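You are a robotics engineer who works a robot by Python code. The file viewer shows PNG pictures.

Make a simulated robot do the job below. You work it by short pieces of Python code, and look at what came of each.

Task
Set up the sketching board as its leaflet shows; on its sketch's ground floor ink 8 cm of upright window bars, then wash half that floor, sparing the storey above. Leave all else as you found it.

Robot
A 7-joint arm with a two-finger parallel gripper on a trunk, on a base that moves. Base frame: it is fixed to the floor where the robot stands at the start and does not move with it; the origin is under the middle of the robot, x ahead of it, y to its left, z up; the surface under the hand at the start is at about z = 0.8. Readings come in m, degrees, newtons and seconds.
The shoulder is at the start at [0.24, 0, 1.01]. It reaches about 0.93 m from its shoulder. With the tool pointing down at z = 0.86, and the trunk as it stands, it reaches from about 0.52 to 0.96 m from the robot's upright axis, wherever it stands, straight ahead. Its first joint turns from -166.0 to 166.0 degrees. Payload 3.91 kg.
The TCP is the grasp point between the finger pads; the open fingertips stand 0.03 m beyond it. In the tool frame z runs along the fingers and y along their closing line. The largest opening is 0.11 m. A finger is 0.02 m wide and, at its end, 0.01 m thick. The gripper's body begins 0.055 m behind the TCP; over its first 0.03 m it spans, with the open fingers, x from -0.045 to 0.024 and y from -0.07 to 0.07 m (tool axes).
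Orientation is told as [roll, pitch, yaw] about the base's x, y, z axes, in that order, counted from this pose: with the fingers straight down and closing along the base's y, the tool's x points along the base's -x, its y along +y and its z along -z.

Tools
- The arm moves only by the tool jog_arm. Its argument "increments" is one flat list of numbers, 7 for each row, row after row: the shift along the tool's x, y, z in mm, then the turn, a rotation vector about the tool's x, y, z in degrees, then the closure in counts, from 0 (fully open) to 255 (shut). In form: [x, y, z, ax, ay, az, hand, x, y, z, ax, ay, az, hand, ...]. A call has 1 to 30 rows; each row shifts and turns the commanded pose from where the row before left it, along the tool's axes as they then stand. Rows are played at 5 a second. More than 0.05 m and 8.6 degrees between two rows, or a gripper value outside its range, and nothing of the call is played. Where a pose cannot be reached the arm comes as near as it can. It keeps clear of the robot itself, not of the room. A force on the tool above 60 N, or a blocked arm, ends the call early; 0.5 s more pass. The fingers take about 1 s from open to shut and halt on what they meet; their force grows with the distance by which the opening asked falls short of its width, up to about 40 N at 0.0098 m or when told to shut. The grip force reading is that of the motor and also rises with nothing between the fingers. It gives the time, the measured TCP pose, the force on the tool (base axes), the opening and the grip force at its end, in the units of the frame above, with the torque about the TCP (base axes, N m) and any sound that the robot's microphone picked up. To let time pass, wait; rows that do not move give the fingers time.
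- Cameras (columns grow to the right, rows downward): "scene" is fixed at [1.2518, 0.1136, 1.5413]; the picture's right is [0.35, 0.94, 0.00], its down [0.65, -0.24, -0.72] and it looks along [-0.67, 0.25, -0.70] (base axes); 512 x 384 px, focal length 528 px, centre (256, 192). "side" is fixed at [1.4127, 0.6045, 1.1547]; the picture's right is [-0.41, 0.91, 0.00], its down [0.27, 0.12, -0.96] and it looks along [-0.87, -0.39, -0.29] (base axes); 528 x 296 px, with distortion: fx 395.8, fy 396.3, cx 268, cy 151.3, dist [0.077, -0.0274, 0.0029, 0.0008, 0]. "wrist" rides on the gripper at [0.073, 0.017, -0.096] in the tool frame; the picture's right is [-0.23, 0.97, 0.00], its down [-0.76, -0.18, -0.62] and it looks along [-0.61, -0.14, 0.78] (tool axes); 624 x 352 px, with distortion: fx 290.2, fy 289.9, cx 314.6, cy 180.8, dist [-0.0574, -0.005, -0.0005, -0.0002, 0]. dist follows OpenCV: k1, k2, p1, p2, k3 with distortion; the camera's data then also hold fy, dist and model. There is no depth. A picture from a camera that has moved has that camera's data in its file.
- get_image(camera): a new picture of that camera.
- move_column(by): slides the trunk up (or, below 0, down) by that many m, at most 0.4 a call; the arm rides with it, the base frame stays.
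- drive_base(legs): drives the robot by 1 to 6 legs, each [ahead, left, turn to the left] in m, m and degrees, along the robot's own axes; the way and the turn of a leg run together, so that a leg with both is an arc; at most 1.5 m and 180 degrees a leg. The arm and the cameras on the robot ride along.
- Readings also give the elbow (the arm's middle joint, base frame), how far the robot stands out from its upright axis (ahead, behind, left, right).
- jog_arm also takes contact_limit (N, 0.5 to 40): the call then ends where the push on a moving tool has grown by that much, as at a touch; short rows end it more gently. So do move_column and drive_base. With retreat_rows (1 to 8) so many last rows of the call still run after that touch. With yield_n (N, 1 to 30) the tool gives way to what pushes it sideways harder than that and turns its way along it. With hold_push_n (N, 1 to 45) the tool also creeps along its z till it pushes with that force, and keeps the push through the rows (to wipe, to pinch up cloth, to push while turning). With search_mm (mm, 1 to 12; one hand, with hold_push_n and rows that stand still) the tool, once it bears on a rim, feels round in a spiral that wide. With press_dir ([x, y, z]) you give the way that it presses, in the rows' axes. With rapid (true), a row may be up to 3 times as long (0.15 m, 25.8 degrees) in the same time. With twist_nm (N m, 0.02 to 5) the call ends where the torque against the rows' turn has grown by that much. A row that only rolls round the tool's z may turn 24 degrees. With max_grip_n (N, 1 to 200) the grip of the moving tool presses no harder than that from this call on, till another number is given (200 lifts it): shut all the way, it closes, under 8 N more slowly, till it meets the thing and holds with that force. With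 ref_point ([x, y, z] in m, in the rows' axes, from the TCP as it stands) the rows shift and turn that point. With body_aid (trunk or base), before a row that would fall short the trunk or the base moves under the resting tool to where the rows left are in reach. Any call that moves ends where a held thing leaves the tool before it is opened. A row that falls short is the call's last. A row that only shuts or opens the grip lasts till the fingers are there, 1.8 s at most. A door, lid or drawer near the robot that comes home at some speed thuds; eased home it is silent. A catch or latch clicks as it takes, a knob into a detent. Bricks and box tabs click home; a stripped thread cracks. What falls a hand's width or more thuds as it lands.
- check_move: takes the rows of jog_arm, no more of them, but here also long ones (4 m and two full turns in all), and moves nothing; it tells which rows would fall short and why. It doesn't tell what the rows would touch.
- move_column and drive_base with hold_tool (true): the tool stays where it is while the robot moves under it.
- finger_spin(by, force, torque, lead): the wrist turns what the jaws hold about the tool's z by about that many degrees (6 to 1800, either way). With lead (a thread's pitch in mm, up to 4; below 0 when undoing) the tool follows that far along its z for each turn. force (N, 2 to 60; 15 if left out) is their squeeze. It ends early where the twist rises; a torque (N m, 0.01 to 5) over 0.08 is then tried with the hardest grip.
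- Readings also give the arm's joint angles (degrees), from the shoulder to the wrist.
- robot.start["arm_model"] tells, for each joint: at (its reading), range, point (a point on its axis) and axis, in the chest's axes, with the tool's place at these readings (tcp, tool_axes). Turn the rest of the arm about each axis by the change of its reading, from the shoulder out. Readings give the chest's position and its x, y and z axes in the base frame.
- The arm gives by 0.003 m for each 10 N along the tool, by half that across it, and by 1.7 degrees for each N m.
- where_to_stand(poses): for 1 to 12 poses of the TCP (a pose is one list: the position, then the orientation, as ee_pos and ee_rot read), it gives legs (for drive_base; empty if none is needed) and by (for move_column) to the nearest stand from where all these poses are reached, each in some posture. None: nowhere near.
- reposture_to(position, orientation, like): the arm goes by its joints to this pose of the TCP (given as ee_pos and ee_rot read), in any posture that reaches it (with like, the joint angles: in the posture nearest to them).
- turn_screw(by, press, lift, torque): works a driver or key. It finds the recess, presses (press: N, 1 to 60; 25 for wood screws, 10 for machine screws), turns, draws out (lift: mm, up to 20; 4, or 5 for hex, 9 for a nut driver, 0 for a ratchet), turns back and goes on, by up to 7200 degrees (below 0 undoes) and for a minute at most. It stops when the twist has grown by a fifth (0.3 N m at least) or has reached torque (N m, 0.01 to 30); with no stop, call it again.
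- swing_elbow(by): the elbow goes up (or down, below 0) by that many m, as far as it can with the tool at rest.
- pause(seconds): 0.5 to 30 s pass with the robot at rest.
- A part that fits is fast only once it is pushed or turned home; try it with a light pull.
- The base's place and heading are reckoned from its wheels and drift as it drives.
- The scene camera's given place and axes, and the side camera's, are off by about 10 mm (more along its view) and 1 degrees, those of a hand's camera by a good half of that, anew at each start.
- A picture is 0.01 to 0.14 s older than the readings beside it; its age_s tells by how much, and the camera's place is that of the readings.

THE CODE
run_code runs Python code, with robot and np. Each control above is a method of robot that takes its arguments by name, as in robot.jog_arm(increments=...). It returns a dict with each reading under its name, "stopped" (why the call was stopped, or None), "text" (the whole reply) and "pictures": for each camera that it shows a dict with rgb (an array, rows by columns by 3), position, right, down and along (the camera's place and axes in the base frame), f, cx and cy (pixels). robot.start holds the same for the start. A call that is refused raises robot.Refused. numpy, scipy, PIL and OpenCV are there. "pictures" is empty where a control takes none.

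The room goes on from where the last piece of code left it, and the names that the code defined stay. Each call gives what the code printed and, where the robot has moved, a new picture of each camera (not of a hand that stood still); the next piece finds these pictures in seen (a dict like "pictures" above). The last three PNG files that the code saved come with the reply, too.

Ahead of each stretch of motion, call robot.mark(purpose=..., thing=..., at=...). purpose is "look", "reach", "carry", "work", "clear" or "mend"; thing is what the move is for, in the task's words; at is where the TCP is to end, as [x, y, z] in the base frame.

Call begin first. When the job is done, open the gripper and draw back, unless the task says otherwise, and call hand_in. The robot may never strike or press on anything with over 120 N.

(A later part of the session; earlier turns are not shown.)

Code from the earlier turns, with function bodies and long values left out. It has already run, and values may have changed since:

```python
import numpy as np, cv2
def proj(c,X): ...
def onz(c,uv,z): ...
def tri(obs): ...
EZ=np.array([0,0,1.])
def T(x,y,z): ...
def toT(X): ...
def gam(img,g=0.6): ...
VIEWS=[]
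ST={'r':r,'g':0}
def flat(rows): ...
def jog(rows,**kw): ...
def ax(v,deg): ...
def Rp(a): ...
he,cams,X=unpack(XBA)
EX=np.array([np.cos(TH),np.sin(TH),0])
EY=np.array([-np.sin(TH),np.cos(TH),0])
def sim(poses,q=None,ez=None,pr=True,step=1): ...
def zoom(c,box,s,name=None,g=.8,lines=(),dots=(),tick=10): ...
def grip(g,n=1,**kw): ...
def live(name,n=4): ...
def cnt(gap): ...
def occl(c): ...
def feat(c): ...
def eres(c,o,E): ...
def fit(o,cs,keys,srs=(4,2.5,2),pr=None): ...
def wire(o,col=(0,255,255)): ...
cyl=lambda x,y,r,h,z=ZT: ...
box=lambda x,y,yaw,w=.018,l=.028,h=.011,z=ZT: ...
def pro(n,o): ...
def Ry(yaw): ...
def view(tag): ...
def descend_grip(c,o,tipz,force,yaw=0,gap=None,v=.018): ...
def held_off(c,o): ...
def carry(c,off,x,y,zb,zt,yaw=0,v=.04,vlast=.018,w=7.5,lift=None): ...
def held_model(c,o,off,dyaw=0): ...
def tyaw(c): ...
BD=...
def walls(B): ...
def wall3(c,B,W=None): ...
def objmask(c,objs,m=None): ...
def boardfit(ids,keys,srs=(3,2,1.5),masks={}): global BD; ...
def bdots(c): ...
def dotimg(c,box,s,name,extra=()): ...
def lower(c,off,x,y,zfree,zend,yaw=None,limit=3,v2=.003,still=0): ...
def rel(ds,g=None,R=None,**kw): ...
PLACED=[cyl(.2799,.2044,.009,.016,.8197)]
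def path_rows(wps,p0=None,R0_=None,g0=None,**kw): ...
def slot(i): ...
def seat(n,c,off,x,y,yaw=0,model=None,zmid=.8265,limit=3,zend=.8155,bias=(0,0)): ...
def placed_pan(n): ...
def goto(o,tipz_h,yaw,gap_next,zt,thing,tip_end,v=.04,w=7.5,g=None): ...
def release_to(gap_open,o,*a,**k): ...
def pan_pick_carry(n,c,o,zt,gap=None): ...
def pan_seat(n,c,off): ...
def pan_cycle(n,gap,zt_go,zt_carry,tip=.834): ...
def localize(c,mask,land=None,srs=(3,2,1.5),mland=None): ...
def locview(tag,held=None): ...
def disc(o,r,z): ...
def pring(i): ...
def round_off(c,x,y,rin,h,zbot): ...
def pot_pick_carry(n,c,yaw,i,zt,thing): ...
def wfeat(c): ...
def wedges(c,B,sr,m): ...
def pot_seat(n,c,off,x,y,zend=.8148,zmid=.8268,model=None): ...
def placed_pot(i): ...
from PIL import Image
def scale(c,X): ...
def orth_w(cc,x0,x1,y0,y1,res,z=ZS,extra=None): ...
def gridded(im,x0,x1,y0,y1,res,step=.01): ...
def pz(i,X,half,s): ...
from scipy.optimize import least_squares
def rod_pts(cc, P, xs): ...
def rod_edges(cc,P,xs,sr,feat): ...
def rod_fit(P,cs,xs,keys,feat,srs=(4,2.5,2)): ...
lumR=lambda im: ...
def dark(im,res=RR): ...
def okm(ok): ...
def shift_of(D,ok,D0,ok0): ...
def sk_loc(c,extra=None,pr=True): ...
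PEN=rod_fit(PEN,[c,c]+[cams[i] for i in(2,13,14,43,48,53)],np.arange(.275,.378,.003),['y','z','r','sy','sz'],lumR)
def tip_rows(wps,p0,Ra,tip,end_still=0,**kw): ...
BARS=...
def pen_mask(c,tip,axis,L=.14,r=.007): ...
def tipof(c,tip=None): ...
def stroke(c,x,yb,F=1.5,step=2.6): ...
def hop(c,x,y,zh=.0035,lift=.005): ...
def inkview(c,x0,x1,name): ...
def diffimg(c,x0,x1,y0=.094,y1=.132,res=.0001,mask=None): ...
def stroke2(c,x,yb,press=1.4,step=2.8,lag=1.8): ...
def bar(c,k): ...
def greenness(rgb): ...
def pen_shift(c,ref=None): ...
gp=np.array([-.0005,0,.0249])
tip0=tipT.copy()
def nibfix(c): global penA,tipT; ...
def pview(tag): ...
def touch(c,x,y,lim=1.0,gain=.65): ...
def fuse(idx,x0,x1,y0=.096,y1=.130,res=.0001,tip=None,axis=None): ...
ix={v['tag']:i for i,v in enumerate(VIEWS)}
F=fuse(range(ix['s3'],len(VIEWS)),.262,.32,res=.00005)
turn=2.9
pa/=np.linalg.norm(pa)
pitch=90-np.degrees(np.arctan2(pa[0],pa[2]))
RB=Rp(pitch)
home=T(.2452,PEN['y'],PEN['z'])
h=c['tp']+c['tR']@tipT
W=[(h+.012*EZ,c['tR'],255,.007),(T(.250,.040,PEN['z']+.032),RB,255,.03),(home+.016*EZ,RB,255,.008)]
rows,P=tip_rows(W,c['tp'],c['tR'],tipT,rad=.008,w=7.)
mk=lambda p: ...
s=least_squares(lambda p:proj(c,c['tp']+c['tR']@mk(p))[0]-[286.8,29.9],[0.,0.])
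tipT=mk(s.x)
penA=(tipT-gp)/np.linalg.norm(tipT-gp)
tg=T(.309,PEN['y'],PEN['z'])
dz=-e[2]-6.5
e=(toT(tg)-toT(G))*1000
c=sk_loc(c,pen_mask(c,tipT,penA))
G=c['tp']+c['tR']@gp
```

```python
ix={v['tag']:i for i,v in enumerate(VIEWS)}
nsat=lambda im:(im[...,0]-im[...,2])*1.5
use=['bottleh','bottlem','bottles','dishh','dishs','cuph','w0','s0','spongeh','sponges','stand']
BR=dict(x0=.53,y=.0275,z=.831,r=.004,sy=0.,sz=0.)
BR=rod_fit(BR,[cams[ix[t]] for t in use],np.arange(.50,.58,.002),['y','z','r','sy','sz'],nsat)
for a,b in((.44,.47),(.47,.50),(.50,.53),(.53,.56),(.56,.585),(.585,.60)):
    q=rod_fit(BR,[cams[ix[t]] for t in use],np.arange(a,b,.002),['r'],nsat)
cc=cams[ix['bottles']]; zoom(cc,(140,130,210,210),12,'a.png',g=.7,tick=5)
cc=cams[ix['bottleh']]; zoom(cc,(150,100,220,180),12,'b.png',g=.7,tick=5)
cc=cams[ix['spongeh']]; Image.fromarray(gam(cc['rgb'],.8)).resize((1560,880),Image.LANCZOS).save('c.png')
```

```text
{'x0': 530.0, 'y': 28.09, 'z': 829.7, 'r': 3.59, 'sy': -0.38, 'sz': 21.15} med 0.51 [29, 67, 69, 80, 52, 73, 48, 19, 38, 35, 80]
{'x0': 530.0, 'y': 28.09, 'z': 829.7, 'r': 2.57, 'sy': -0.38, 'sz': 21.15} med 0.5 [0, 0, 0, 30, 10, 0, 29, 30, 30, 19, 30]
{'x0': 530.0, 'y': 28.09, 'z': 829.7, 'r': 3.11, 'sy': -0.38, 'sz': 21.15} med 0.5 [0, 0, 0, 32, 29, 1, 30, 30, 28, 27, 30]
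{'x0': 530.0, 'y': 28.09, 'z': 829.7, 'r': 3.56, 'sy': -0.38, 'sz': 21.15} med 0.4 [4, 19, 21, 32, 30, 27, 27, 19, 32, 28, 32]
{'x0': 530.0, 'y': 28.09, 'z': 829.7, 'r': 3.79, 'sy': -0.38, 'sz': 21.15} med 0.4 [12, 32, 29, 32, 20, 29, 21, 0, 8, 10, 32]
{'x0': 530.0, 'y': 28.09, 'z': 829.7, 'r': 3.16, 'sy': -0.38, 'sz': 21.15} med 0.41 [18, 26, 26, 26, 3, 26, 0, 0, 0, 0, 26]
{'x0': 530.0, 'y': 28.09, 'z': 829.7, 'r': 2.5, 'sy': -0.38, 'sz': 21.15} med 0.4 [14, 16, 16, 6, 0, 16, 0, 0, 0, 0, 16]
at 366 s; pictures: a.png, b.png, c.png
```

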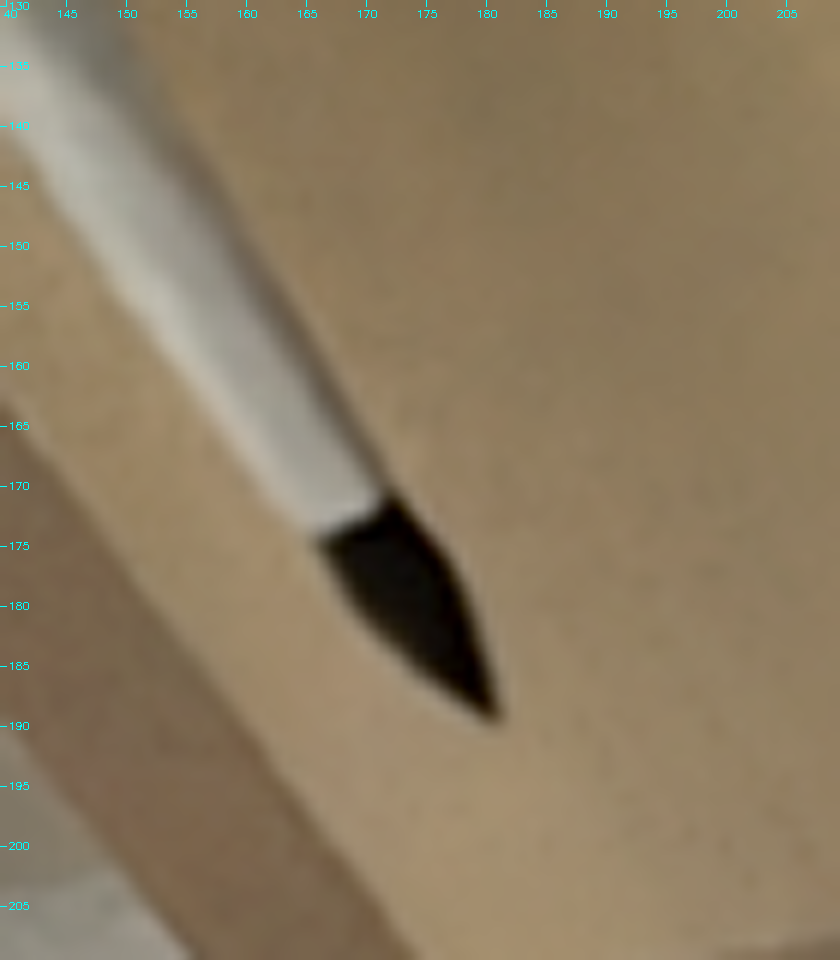

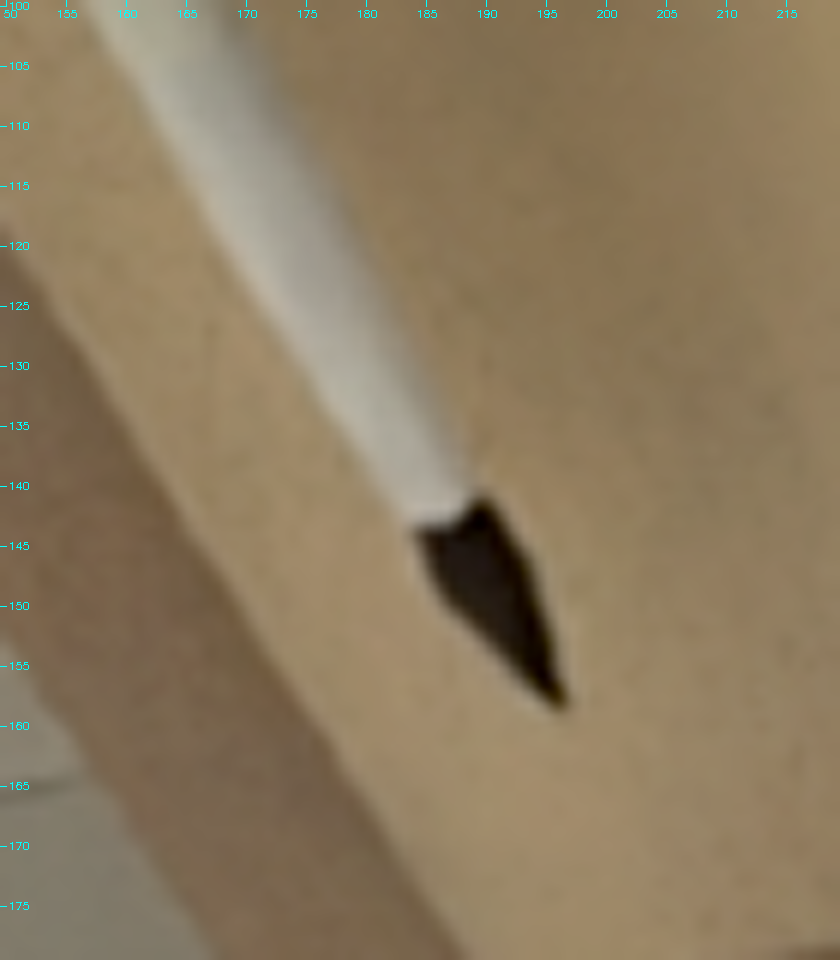

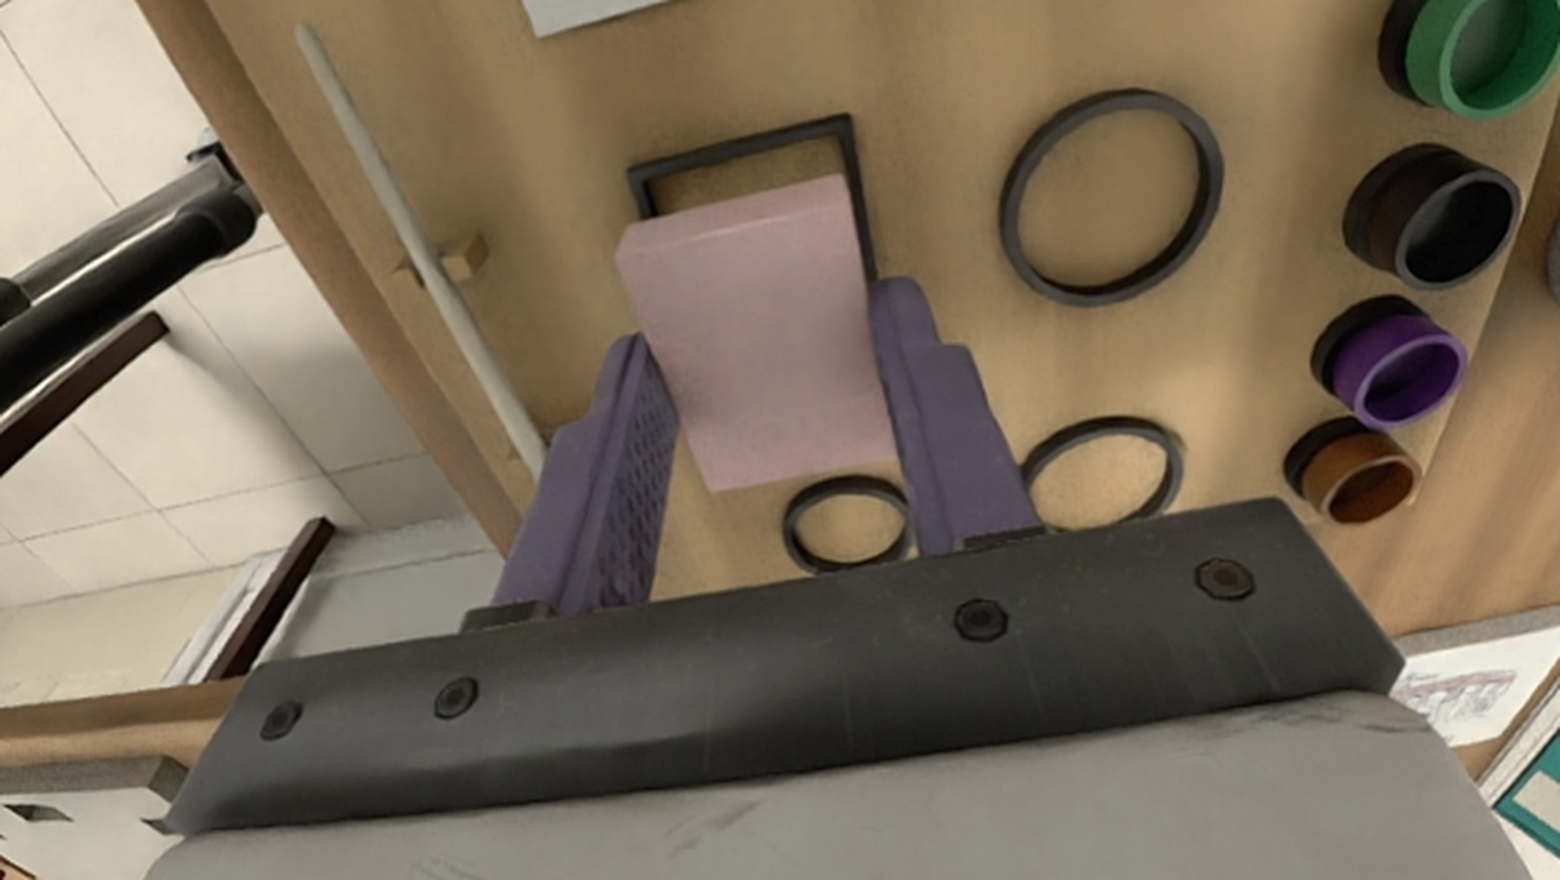

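```python
C=lambda t:cams[ix[t]]
for nm,obs in dict(tip=[('bottles',(181.3,190)),('bottleh',(196.8,159.1)),('cuph',(107.5,168)),('cups',(86,194))],
   base=[('bottles',(168.8,172.3)),('bottleh',(186.8,142))],
   end=[('spongeh',(120.3,9.7)),('w0',(181,111)),('dishh',(3.5,60.5)),('pin2d',(66,225))],
   rest1=[('spongeh',(183.5,106)),('dishh',(73,137.5))]).items():
    X,e=tri([(C(t),np.array(uv)) for t,uv in obs]); print(nm,np.round(toT(X)*1000,1),e)
for t,uv in(('bottleh',(150,47)),('bottles',(117,69)),('dishh',(126,203))): print(t,np.round(toT(np.ravel(onz(C(t),uv,.831)))*1000,1))
print(PLACED[-4:])
# camera body extents from the side picture
s=live('side'); zoom(s,(40,90,170,230),7,'a.png',g=.7,dots=[(c['position'],(255,0,0))])
```

```text
tip [611.6  26.  828.6] [array([-0.6,  0.4]), array([ 0.1, -0.5]), array([ 0.5, -0.2]), array([-0.1,  0.4])]
base [599.8  23.4 825. ] [array([-0.2, -0.1]), array([0.2, 0.1])]
end [424.8  27.3 826.9] [array([-1.5, -0.5]), array([-0.2,  0.2]), array([-0.8, -0.3]), array([ 2. , -0.1])]
rest1 [480.4  33.5 826.3] [array([-0.2, -0.6]), array([0.2, 0.5])]
bottleh [538.5  35.8 831. ]
bottles [539.5  35.2 831. ]
dishh [536.6  37.  831. ]
[{'k': 'box', 'x': np.float64(0.5047875036919445), 'y': np.float64(0.10435858517660712), 'z': 0.8175, 'w': 0.06, 'l': 0.044, 'h': 0.016, 'yaw': 0}, {'k': 'cyl', 'x': np.float64(0.5050224948683887), 'y': np.float64(0.18667055486500242), 'z': 0.8175, 'r': 0.029, 'h': 0.0192, 'r0': np.float64(0.021694000137224154), 'rms': 0.2921154555539572, 'n': 154}, {'k': 'cyl', 'x': np.float64(0.5980158244814514), 'y': np.float64(0.10688098686587695), 'z': 0.8175, 'r': 0.018, 'h': 0.056}, {'k': 'cyl', 'x': np.float64(0.5979957325606985), 'y': np.float64(0.18708854841179792), 'z': 0.8175, 'r': 0.0254, 'h': 0.0492, 'r0': np.float64(0.02159545339246363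), 'rms': 0.2664472581060605, 'n': 306}]
at 366 s; pictures: a.png
```

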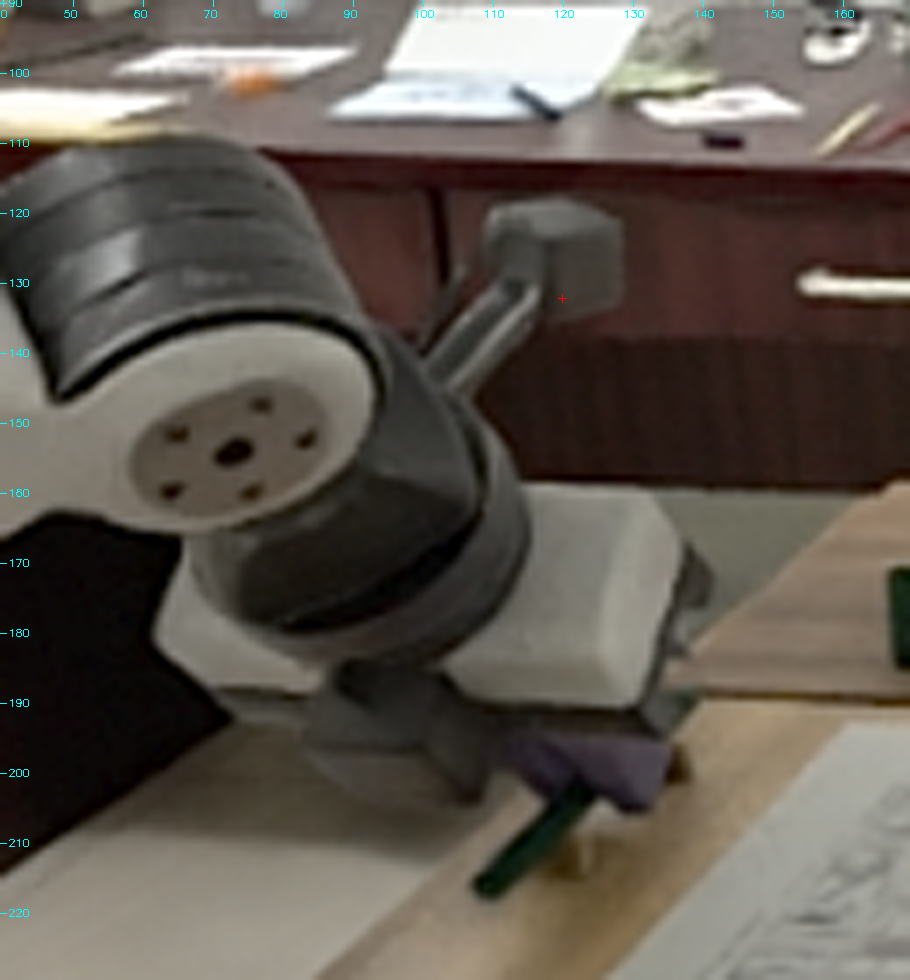

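```python
RZ=ax(EZ,180)
Rb=RZ@Rp(45); gB=T(.562,.0277,.8302); pb=gB-.025*Rb[:,2]
def turn_wps(p0,p1,pitch0,pitch1,yaw0,yaw1,g,n=6,zarc=0):
    W=[]
    for k in range(1,n+1):
        u=k/n; W.append((p0+(p1-p0)*u+zarc*np.sin(np.pi*u)*EZ,ax(EY,pitch0+(pitch1-pitch0)*u)@Ry(yaw0+(yaw1-yaw0)*u),g,.04))
    return W
print(np.round(ax(EY,-45)@Ry(-180)-Rb,3).max())
p0,Ra=c['tp'],c['tR']; g=cnt(.024)
a=p0+.035*EZ; b=pb+.045*EZ
W=[(a,Ra,g,.014)]+turn_wps(a,b,42,-45,0,-180,g,n=8,zarc=.012)+[(pb+.027*EZ,Rb,g,.01)]
rows,ps=path_rows(W,p0,Ra,rad=.015,w=8.2); print(len(rows),np.linalg.norm(rows[:,3:6],axis=1).max()); print(robot.check_move(increments=flat(rows[:30]))['text'][:500])
q=sim(ps,step=3)
tipB=np.array([.035,0,.0597]); RWb=RZ@Rp(-20)
W2=[(pb,Rb,255),(pb+.05*EZ,Rb,255),(T(.505,.187,.87)-RWb@tipB,RWb,255),(T(.505,.187,.823)-RWb@tipB,RWb,255),(T(.41,.11,.85)-RWb@tipB,RWb,255),(T(.41,.11,.82)-RWb@tipB,RWb,255),(T(.27,.115,.82)-RWb@tipB,RWb,255)]
rows2,ps2=path_rows(W2,ps[-1][0],ps[-1][1],rad=.01); q=sim(ps2,q=q,step=2)
```

```text
0.0
30 8.098525008213011
every row is in reach
0 [  94   75 -107  137  -81   60  -51] 0.0 el [ 0.71 -0.24  1.03] wr [0.46 0.03 1.01]
3 [  93   80 -102  139  -79   62  -40] 0.0 el [ 0.71 -0.23  1.06] wr [0.46 0.03 1.05]
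6 [  91   88 -100  140  -81   63  -13] 0.0 el [ 0.72 -0.22  1.11] wr [0.46 0.03 1.07]
9 [ 89  95 -99 141 -84  66  13] 0.0 el [ 0.72 -0.21  1.16] wr [0.45 0.03 1.09]
12 [ 87 101 -99 142 -87  69  39] 0.0 el [ 0.71 -0.19  1.2 ] wr [0.44 0.03 1.1 ]
15 [  84  106 -101  143  -91   74   65] 0.0 el [ 0.7  -0.18  1.23] wr [0.43 0.03 1.11]
18 [  81  110 -104  143  -96   79   91] 0.0 el [ 0.69 -0.16  1.24] wr [0.42 0.03 1.1 ]
21 [  78  111 -108  143 -101   86  116] 0.0 el [ 0.68 -0.14  1.25] wr [0.41 0.03 1.08]
24 [  74  111 -112  142 -107   94  141] 0.0 el [ 0.68 -0.12  1.24] wr [0.4  0.03 1.06]
27 [  71  108 -118  141 -114  102  163] 0.0 el [ 0.67 -0.11  1.23] wr [0.4  0.03 1.03]
29 [  70  107 -120  140 -116  101  164] 0.0 el [ 0.67 -0.1   1.22] wr [0.4  0.03 1.02]
0 [  69  104 -123  139 -118  101  165] 0.0 el [ 0.67 -0.09  1.2 ] wr [0.4  0.03 1.  ]
2 [  74  109 -113  140 -111   99  159] 0.0 el [ 0.68 -0.12  1.23] wr [0.41 0.04 1.05]
4 [  79  107 -104  134 -103   91  148] 0.0 el [ 0.69 -0.15  1.22] wr [0.44 0.07 1.09]
6 [ 82 102 -98 126 -94  86 137] 0.0 el [ 0.7  -0.16  1.2 ] wr [0.47 0.11 1.12]
8 [ 82  96 -93 118 -85  83 128] 0.0 el [ 0.71 -0.16  1.17] wr [0.51 0.14 1.13]
10 [ 80  90 -90 108 -76  82 120] 0.0 el [ 0.71 -0.15  1.13] wr [0.55 0.18 1.13]
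12 [ 80  85 -93 107 -78  79 118] 0.0 el [ 0.7  -0.15  1.1 ] wr [0.56 0.18 1.09]
14 [ 82  87 -92 120 -79  77 129] 0.0 el [ 0.71 -0.16  1.11] wr [0.5  0.13 1.1 ]
16 [ 81  85 -96 126 -83  73 136] 0.0 el [ 0.71 -0.15  1.1 ] wr [0.46 0.11 1.08]
18 [ 70  85 -96 128 -87  71 149] 0.0 el [ 0.68 -0.09  1.09] wr [0.38 0.11 1.08]
20 [ 62  85 -96 127 -90  70 157] 0.0 el [ 0.65 -0.05  1.09] wr [0.33 0.11 1.08]
at 366 s; pictures: scene, wrist, side
```

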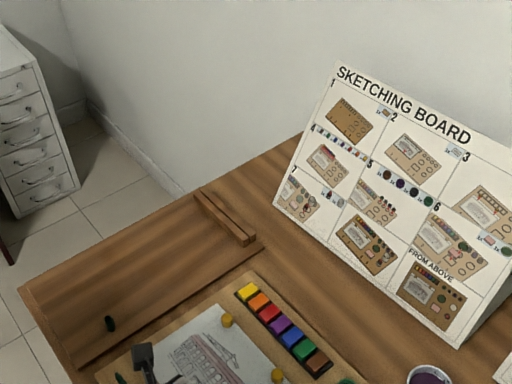

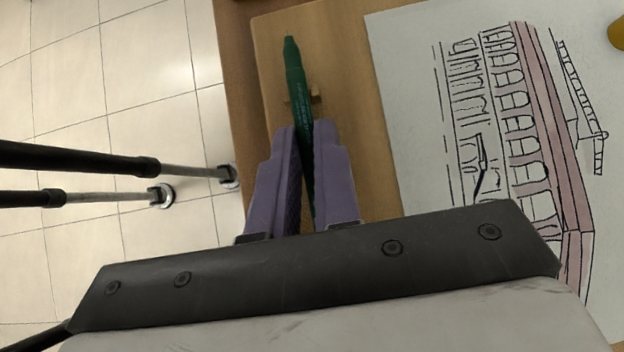

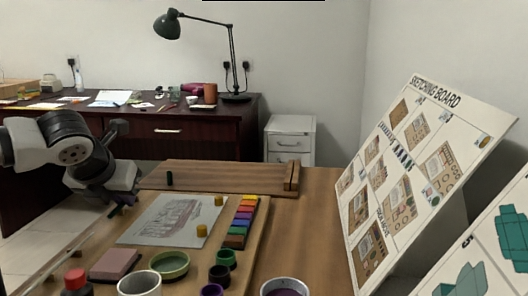

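```python
print([j['range'] for j in robot.start['arm_model']['joints']] if 'joints' in robot.start['arm_model'] else robot.start['arm_model'].keys())
robot.mark(purpose='clear',thing='pen',at=list(a)); grip(g)
cR=view('penrel'); cR=sk_loc(cR,pen_mask(cR,tipT,penA)); cams[len(VIEWS)-1]=cR
Pn=rod_fit(PEN,[cR],np.arange(.272,.34,.002),['y','sy','r'],lumR)
if abs(Pn['y']-PEN['y'])<.0015:
    robot.mark(purpose='reach',thing='brush',at=list(pb)); ST['thing']='brush'
    rows,ps=path_rows(W,cR['tp'],cR['tR'],rad=.015,w=8.2); ST['aim']=ps[-1]; r=jog(rows)
    c=view('brush')
    Image.fromarray(gam(c['rgb'],.8)).resize((1560,880),Image.LANCZOS).save('a.png')
```

```text
dict_keys(['at', 'range', 'point', 'axis', 'slides', 'tcp', 'tool_axes'])
t 366.6 T [324.2  27.5 851.4] z [-0.669 -0.005 -0.743] x [-0.743  0.004  0.669] F [0.1, 0.3, -0.2] gap 0.0241 gf 0.1 q [  94   75 -108  136  -82   60  -51] el [ 0.71 -0.24  1.02]  
    mean force: [0.05, -0.34, 0.23] | joints allow a turn about the tool's z of: [300.0, -120.0]
  sk 14884 [ 1.29 -0.12 -0.36 -0.1   0.19  0.09] ncc 0.97
{'x0': 310.0, 'y': 27.51, 'z': 831.22, 'r': 5.04, 'sy': 3.38, 'sz': 1.42} med 0.19 [64]
t 373.0 T [543.4  27.5 877.6] z [ 0.712  0.002 -0.702] x [0.702 0.    0.712] F [-0.2, -0.4, 0.1] gap 0.0241 gf 0.0 q [  71  106 -119  140 -116  103  163] el [ 0.68 -0.11  1.21]  
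    joints allow a turn about the tool's z of: [10.0, -340.0]
at 373 s; pictures: scene, wrist, side, a.png
```

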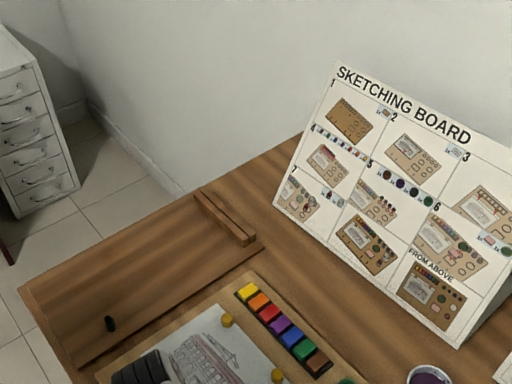

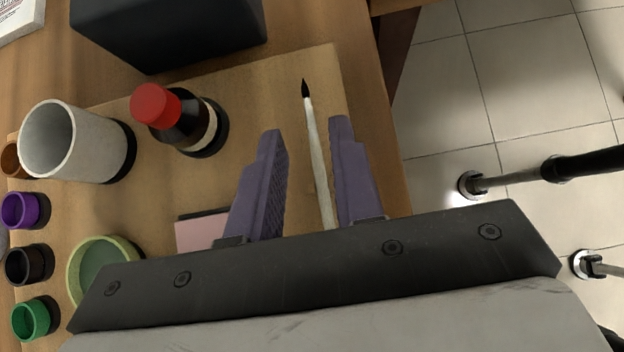

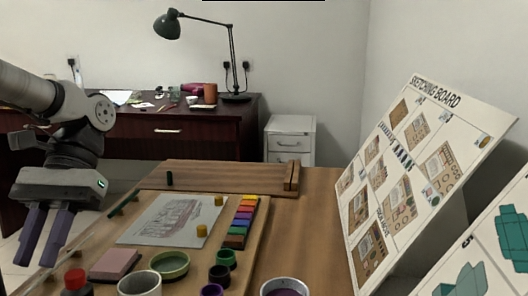

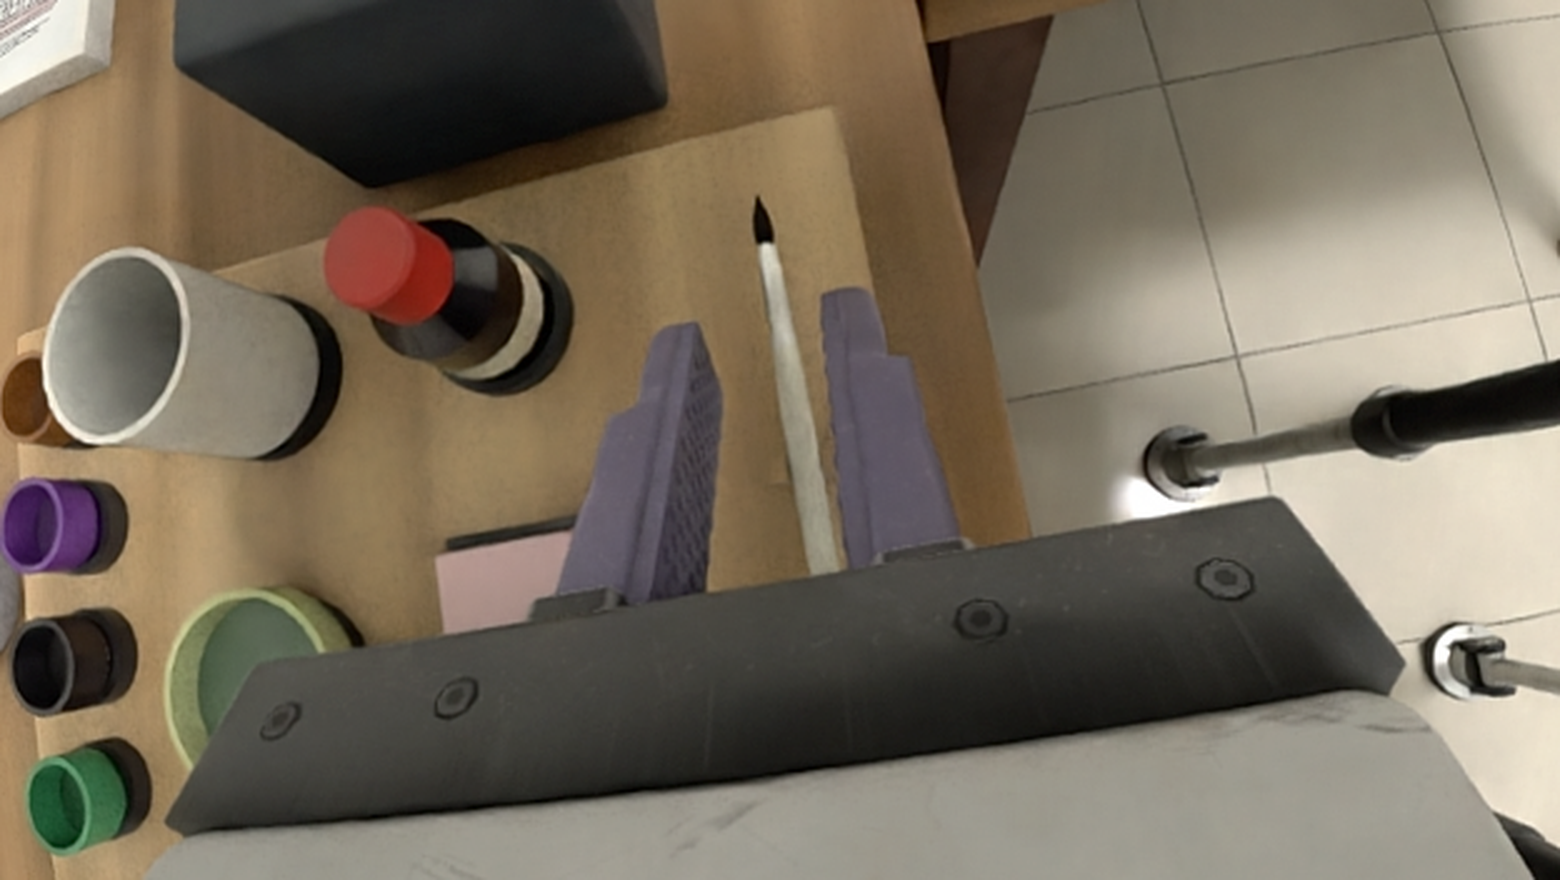

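```python
c0=c; c=localize(c,objmask(c,list(PLACED))); cams[len(VIEWS)-1]=c; cBr=c; ix={v['tag']:i for i,v in enumerate(VIEWS)}
print(np.round(toT(c['tp'])*1000,1))
BR2=rod_fit(dict(BR,x0=.555,z=.8302,sz=0.),[c,c]+[cams[ix[t]] for t in use],np.arange(.532,.572,.001),['y','z','r','sy','sz'],nsat)
BR3=rod_fit(BR2,[c],np.arange(.525,.572,.001),['y','r','sy'],nsat)
zoom(c,(285,68,325,108),20,'a.png',g=.7,tick=5)
S,A=rod_pts(c,BR3,np.arange(.52,.612,.004)); zoom(c,(260,60,370,240),6,'b.png',g=.7,lines=[(S[0],(0,255,255)),(S[1],(0,255,255))])
```

```text
loc 8 [0, 0, 0] [-0.84  0.1  -0.03 -0.    0.01  0.01] med 0.1
[542.3  27.7 876.8]
{'x0': 555.0, 'y': 27.57, 'z': 829.73, 'r': 3.75, 'sy': -1.65, 'sz': 20.57} med 0.52 [78, 78, 56, 80, 79, 80, 38, 76, 41, 0, 12, 14, 80]
{'x0': 555.0, 'y': 27.55, 'z': 829.73, 'r': 3.83, 'sy': 0.36, 'sz': 20.57} med 0.29 [92]
at 373 s; pictures: a.png, b.png
```

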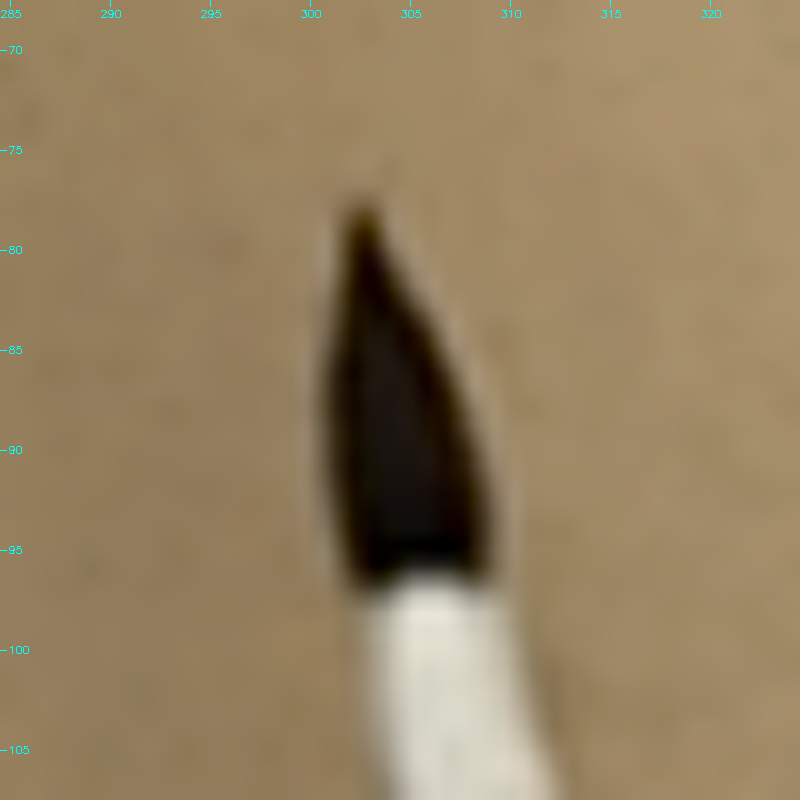

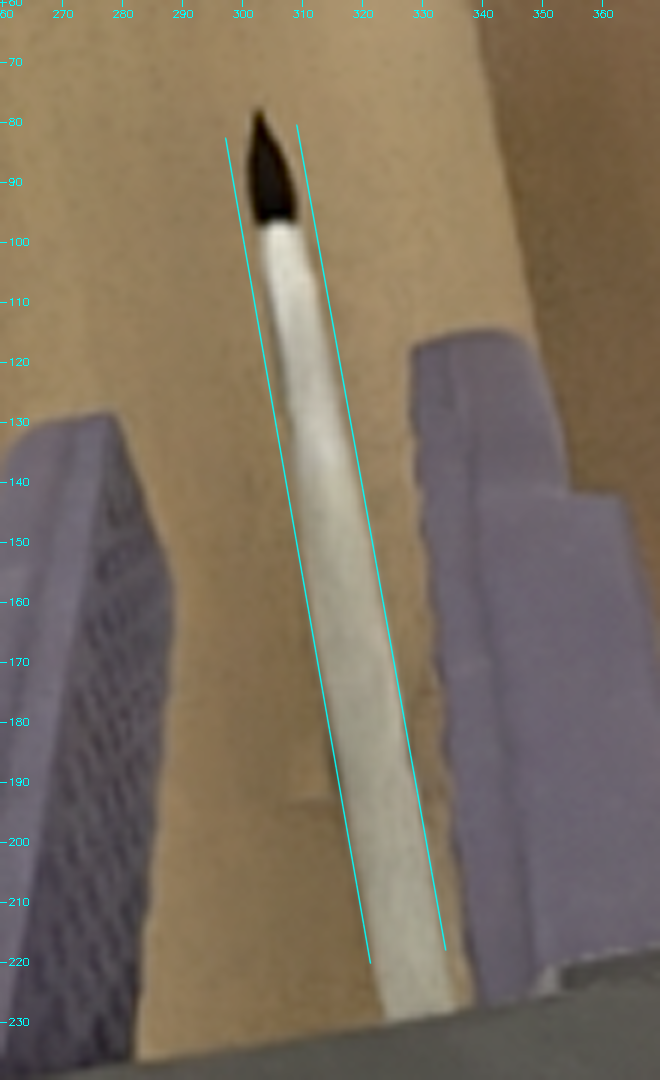

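```python
Xt,e=tri([(c,np.array([302.5,77.3])),(C('bottles'),np.array([181.3,190])),(C('bottleh'),np.array([196.8,159.1])),(C('cuph'),np.array([107.5,168]))]); print(np.round(toT(Xt)*1000,1),e)
Xb,e=tri([(c,np.array([305.6,96.3])),(C('bottles'),np.array([168.8,172.3])),(C('bottleh'),np.array([186.8,142]))]); print(np.round(toT(Xb)*1000,1),e)
gB=T(.562,.02755,.8300); pb=gB-.025*Rb[:,2]
robot.mark(purpose='reach',thing='brush',at=list(pb))
rows,ps=path_rows([(pb+.012*EZ,Rb,ST['g'],.006),(pb,Rb,ST['g'],.005)],c['tp'],c['tR'],rad=.004); ST['aim']=ps[-1]
r=jog(rows,contact_limit=3)
c=view('brlow')
Bl=rod_fit(BR3,[c],np.arange(.535,.572,.001),['y','r','sy'],nsat)
inT=c['tR'].T@(T(.562,Bl['y'],.830)-c['tp']); print(np.round(inT*1000,2))
if not r['stopped'] and abs(inT[1])<.0016 and abs(inT[2]-.025)<.0018:
    r=grip(255,max_grip_n=30); c=view('brg')
zoom(c,(260,40,370,220),6,'a.png',g=.7)
zoom(live('side'),(0,190,100,296),10,'b.png',g=.7)
```

```text
[610.7  27.4 830.5] [array([0.3, 0.3]), array([-0.3,  0.9]), array([ 0.6, -0.4]), array([-0. , -0.1])]
[597.1  27.4 830.9] [array([0.5, 1.1]), array([-0.3,  1. ]), array([0.8, 0.1])]
t 374.7 T [545.5  29.  849.3] z [ 0.707  0.006 -0.707] x [ 0.707 -0.001  0.707] F [0.6, -1.1, 0.1] gap 0.0241 gf 0.1 q [  70  103 -123  138 -120  102  164] el [ 0.68 -0.1   1.19]  
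    joints allow a turn about the tool's z of: [10.0, -340.0]
{'x0': 555.0, 'y': 28.31, 'z': 829.73, 'r': 3.89, 'sy': 5.02, 'sz': 20.57} med 0.4 [70]
[-0.79  1.05 25.68]
t 375.9 T [545.3  28.6 849.3] z [ 0.708  0.003 -0.706] x [ 0.706 -0.002  0.708] F [0.7, 0.1, 0.3] gap 0.0056 gf 33.9 q [  70  103 -123  138 -120  102  164] el [ 0.68 -0.1   1.19]  
    mean force: [0.0, -0.37, 0.11] | joints allow a turn about the tool's z of: [10.0, -340.0]
at 376 s; pictures: scene, wrist, side, a.png, b.png
```

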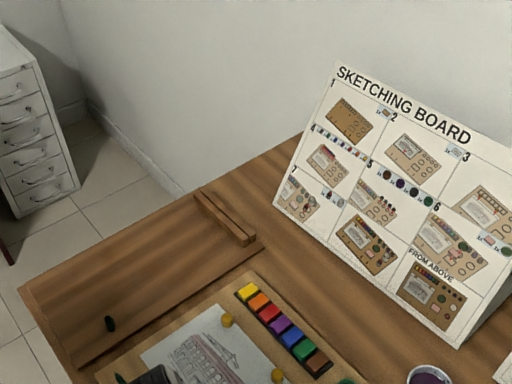

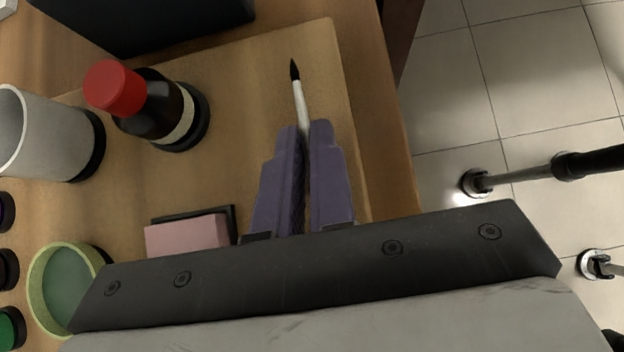

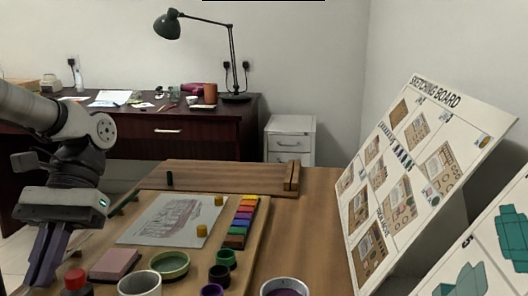

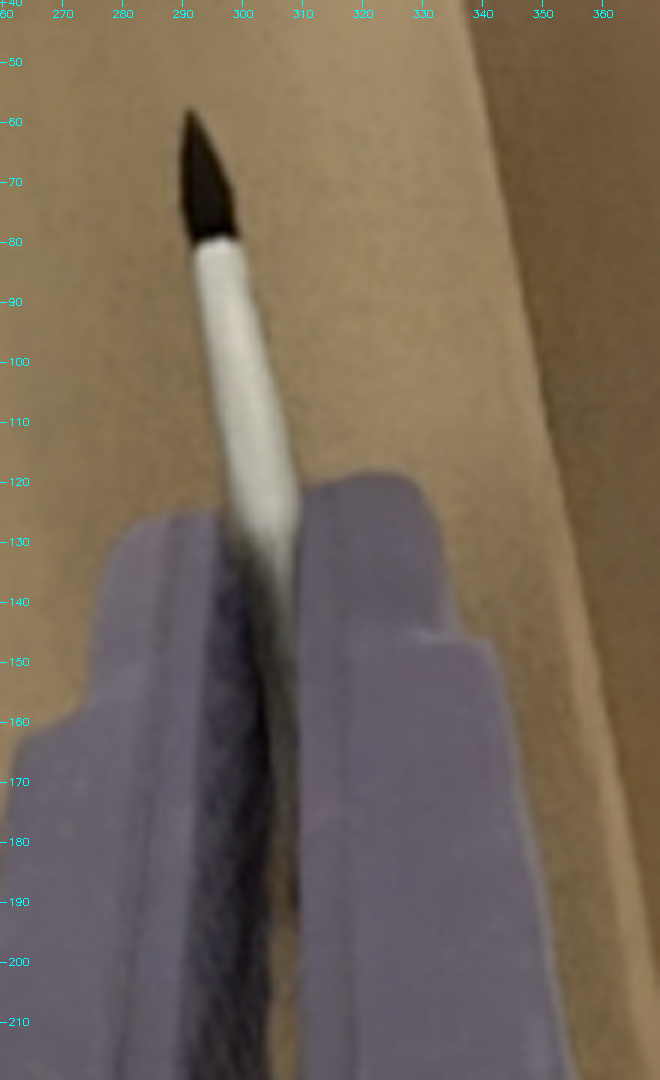

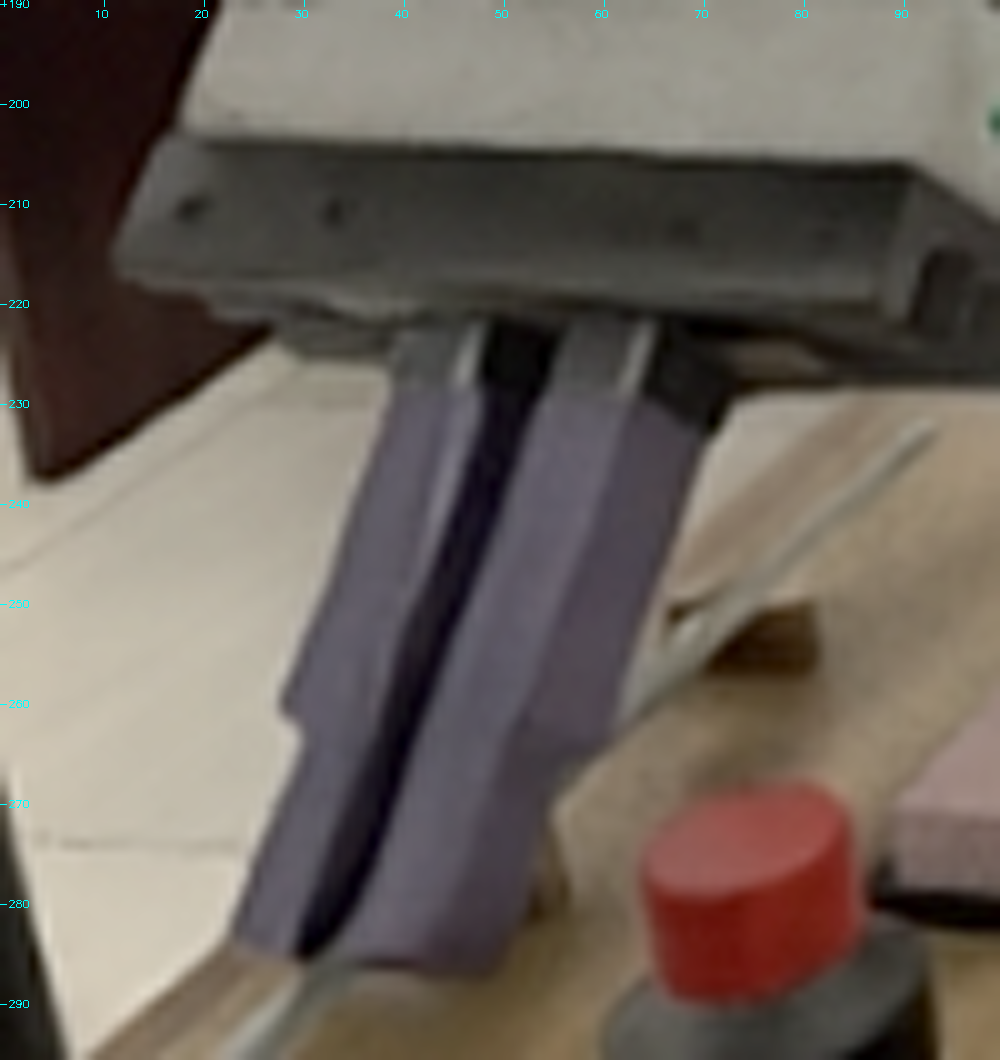

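```python
cBg=c; bt=np.ravel(onz(c,(291.2,57.3),.8306)); tipB=c['tR'].T@(bt-c['tp']); gpB=c['tR'].T@(T(.562,.028,.830)-c['tp']); gpB[1]=0; brA=(tipB-gpB)/np.linalg.norm(tipB-gpB)
print(np.round(toT(bt)*1000,1),np.round(tipB*1000,2),np.round(brA,3)); HOME_B=(c['tp'].copy(),c['tR'].copy()); tipB0=tipB.copy()
dishP=T(BD['dx'],BD['dy'],0)
robot.mark(purpose='carry',thing='brush',at=list(T(BD['dx'],BD['dy'],.846)-RWb@tipB))
W=[(bt+.028*EZ,c['tR'],255,.012),(T(.535,.060,.866),RZ@Rp(8),255,.03),(T(BD['dx'],BD['dy']-.004,.862),RWb,255,.03),(T(BD['dx'],BD['dy'],.846),RWb,255,.01)]
rows,P=tip_rows(W,c['tp'],c['tR'],tipB,rad=.02,w=7.); print(len(rows),np.abs(rows[:,:3]).max())
r=jog(rows); c=view('dip0'); print(np.round(tipof(c,tipB)*1000,1))
Image.fromarray(gam(c['rgb'],.8)).resize((1560,880),Image.LANCZOS).save('a.png')
zoom(live('side'),(120,200,220,296),10,'b.png',g=.7,dots=[(c['tp']+c['tR']@tipB,(255,0,0))])
```

```text
[611.4  29.7 830.6] [34.44 -0.72 60.19] [ 0.715 -0.015  0.699]
15 28.06941513403998
t 379.4 T [493.6 183.1 915.5] z [-0.342 -0.001 -0.94 ] x [ 0.94  -0.002 -0.342] F [0.4, 0.9, 0.2] gap 0.0055 gf 33.3 q [ 80  88 -91 105 -75  81 117] el [ 0.7  -0.15  1.11]  
    joints allow a turn about the tool's z of: [80.0, -290.0]
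[505.7 184.2 846.5]
at 379 s; pictures: scene, wrist, side, a.png, b.png
```

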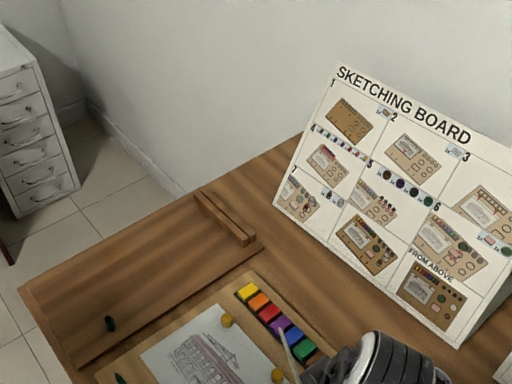

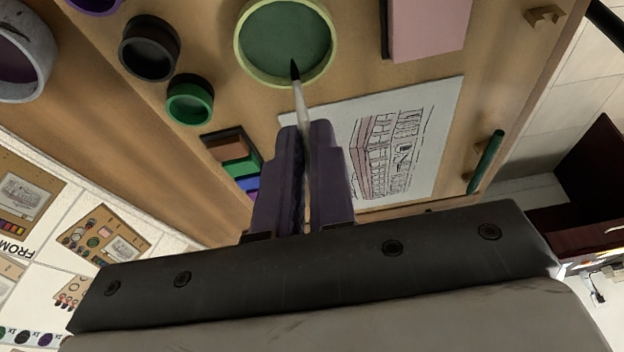

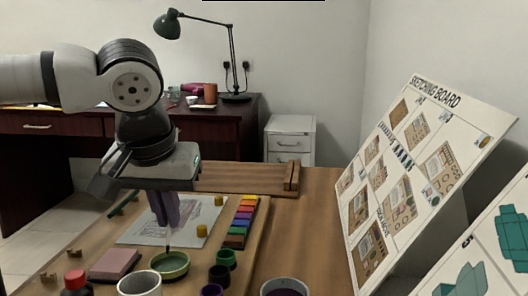

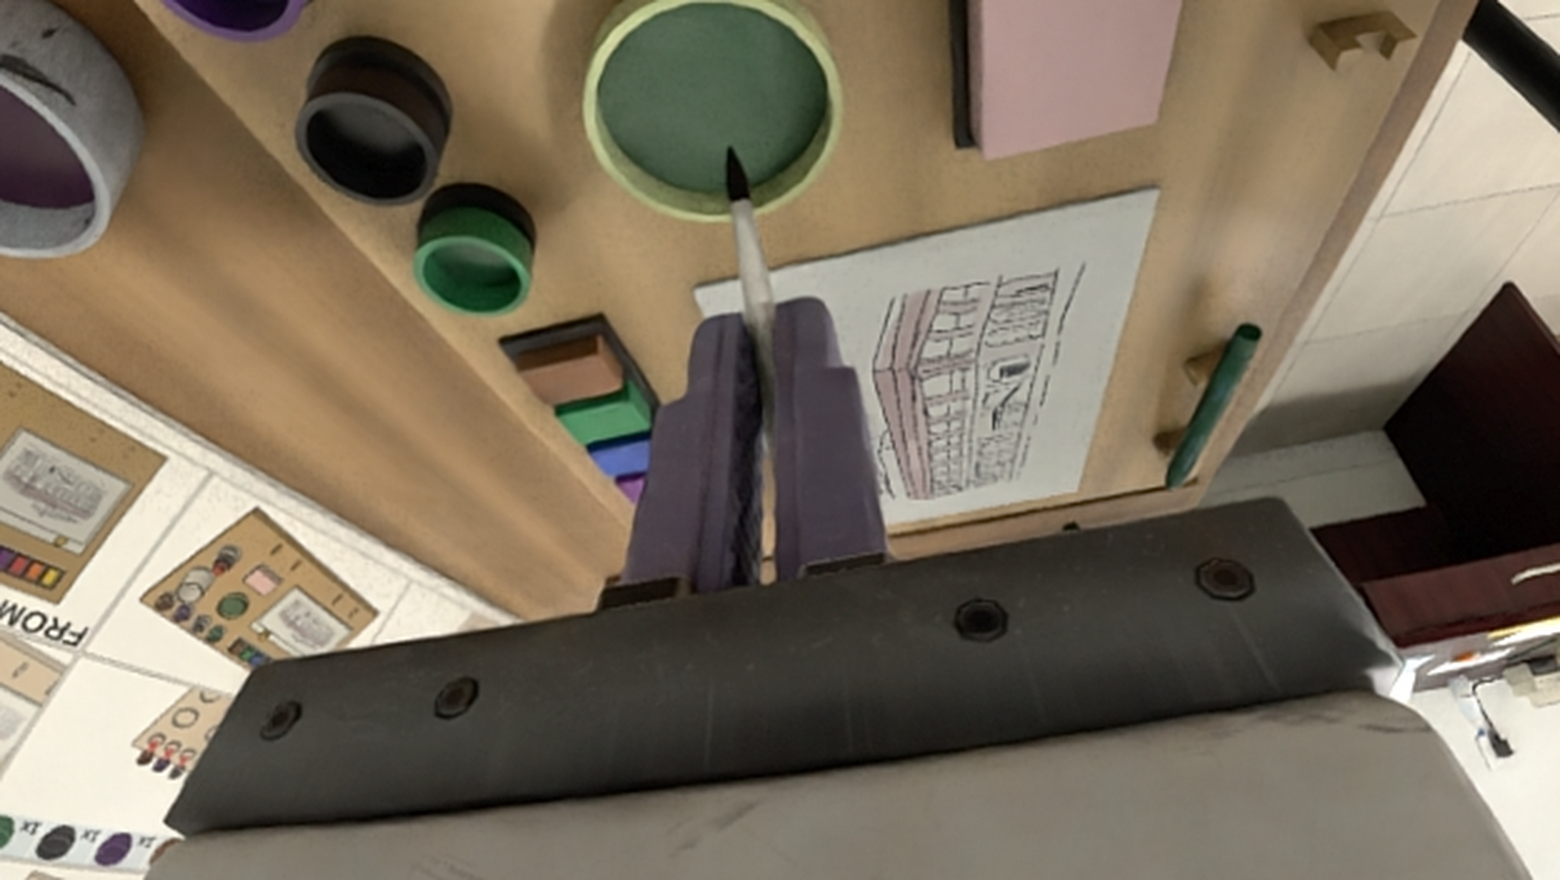

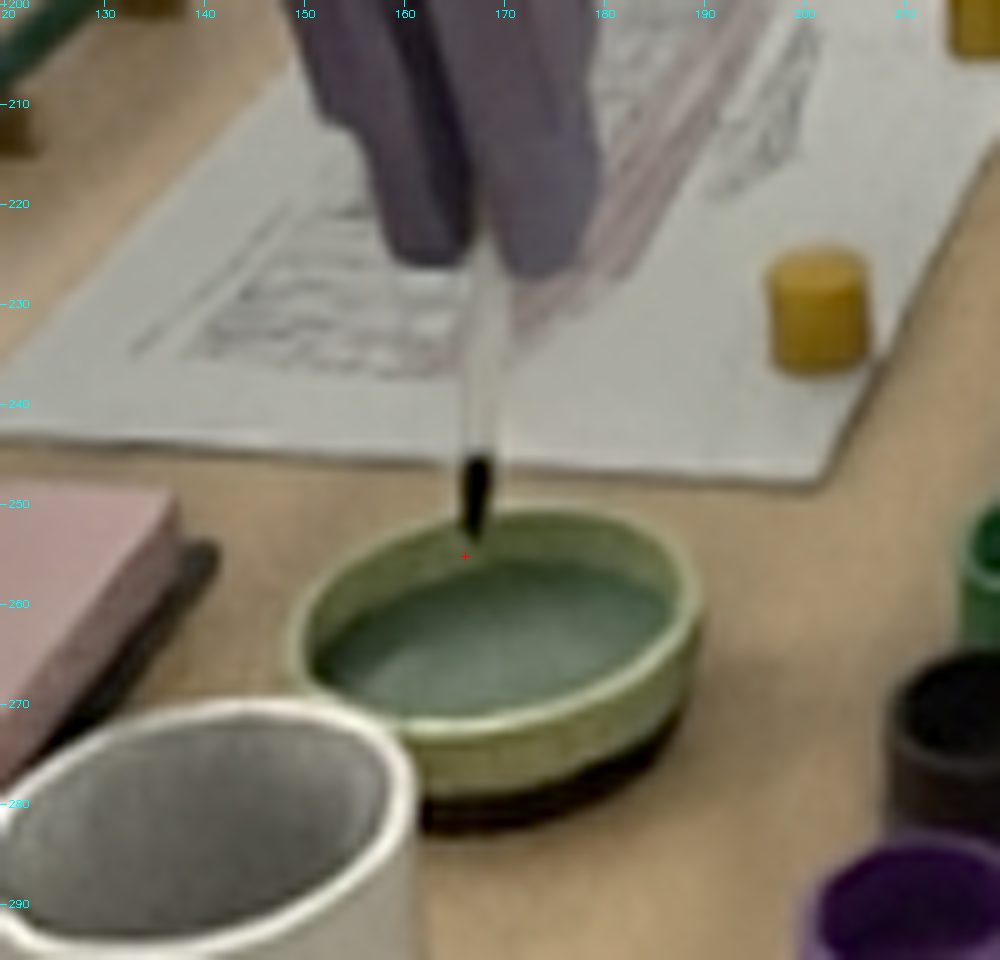

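```python
robot.mark(purpose='work',thing='brush (load with wash)',at=list(T(BD['dx'],BD['dy'],.8228)-RWb@tipB))
h=tipof(c,tipB); ST['aim']=(None,c['tR']); dz=(h[2]-.8228)*1000
r=rel([(0,.6,-dz*f) for f in(.16,.2,.2,.18,.12,.08,.06)]+[(0,0,0)]*2,contact_limit=1.5)
c=view('dip1'); print(np.round(tipof(c,tipB)*1000,1))
zoom(c,(230,15,360,130),8,'a.png',g=.7)
zoom(live('side'),(120,200,220,296),10,'b.png',g=.7,dots=[(c['tp']+c['tR']@tipB,(255,0,0))])
```

```text
t 381.2 T [492.9 186.9 895. ] z [-0.345  0.003 -0.938] x [ 0.938  0.002 -0.345] F [0.1, 0.2, 0.8] gap 0.0055 gf 33.7 q [ 79  86 -93 105 -76  79 116] el [ 0.71 -0.15  1.1 ] STOP stopped in row 6: the force on the tool changed by as much as was asked; the commanded pose now lies on the row's line, as far along as the tool got
    joints allow a turn about the tool's z of: [80.0, -290.0] | stopped in row 6: the force on the tool changed by as much as was asked; the commanded pose now lies on the row's line, as far along as the tool got
[504.2 188.  827. ]
at 381 s; pictures: scene, wrist, side, a.png, b.png
```

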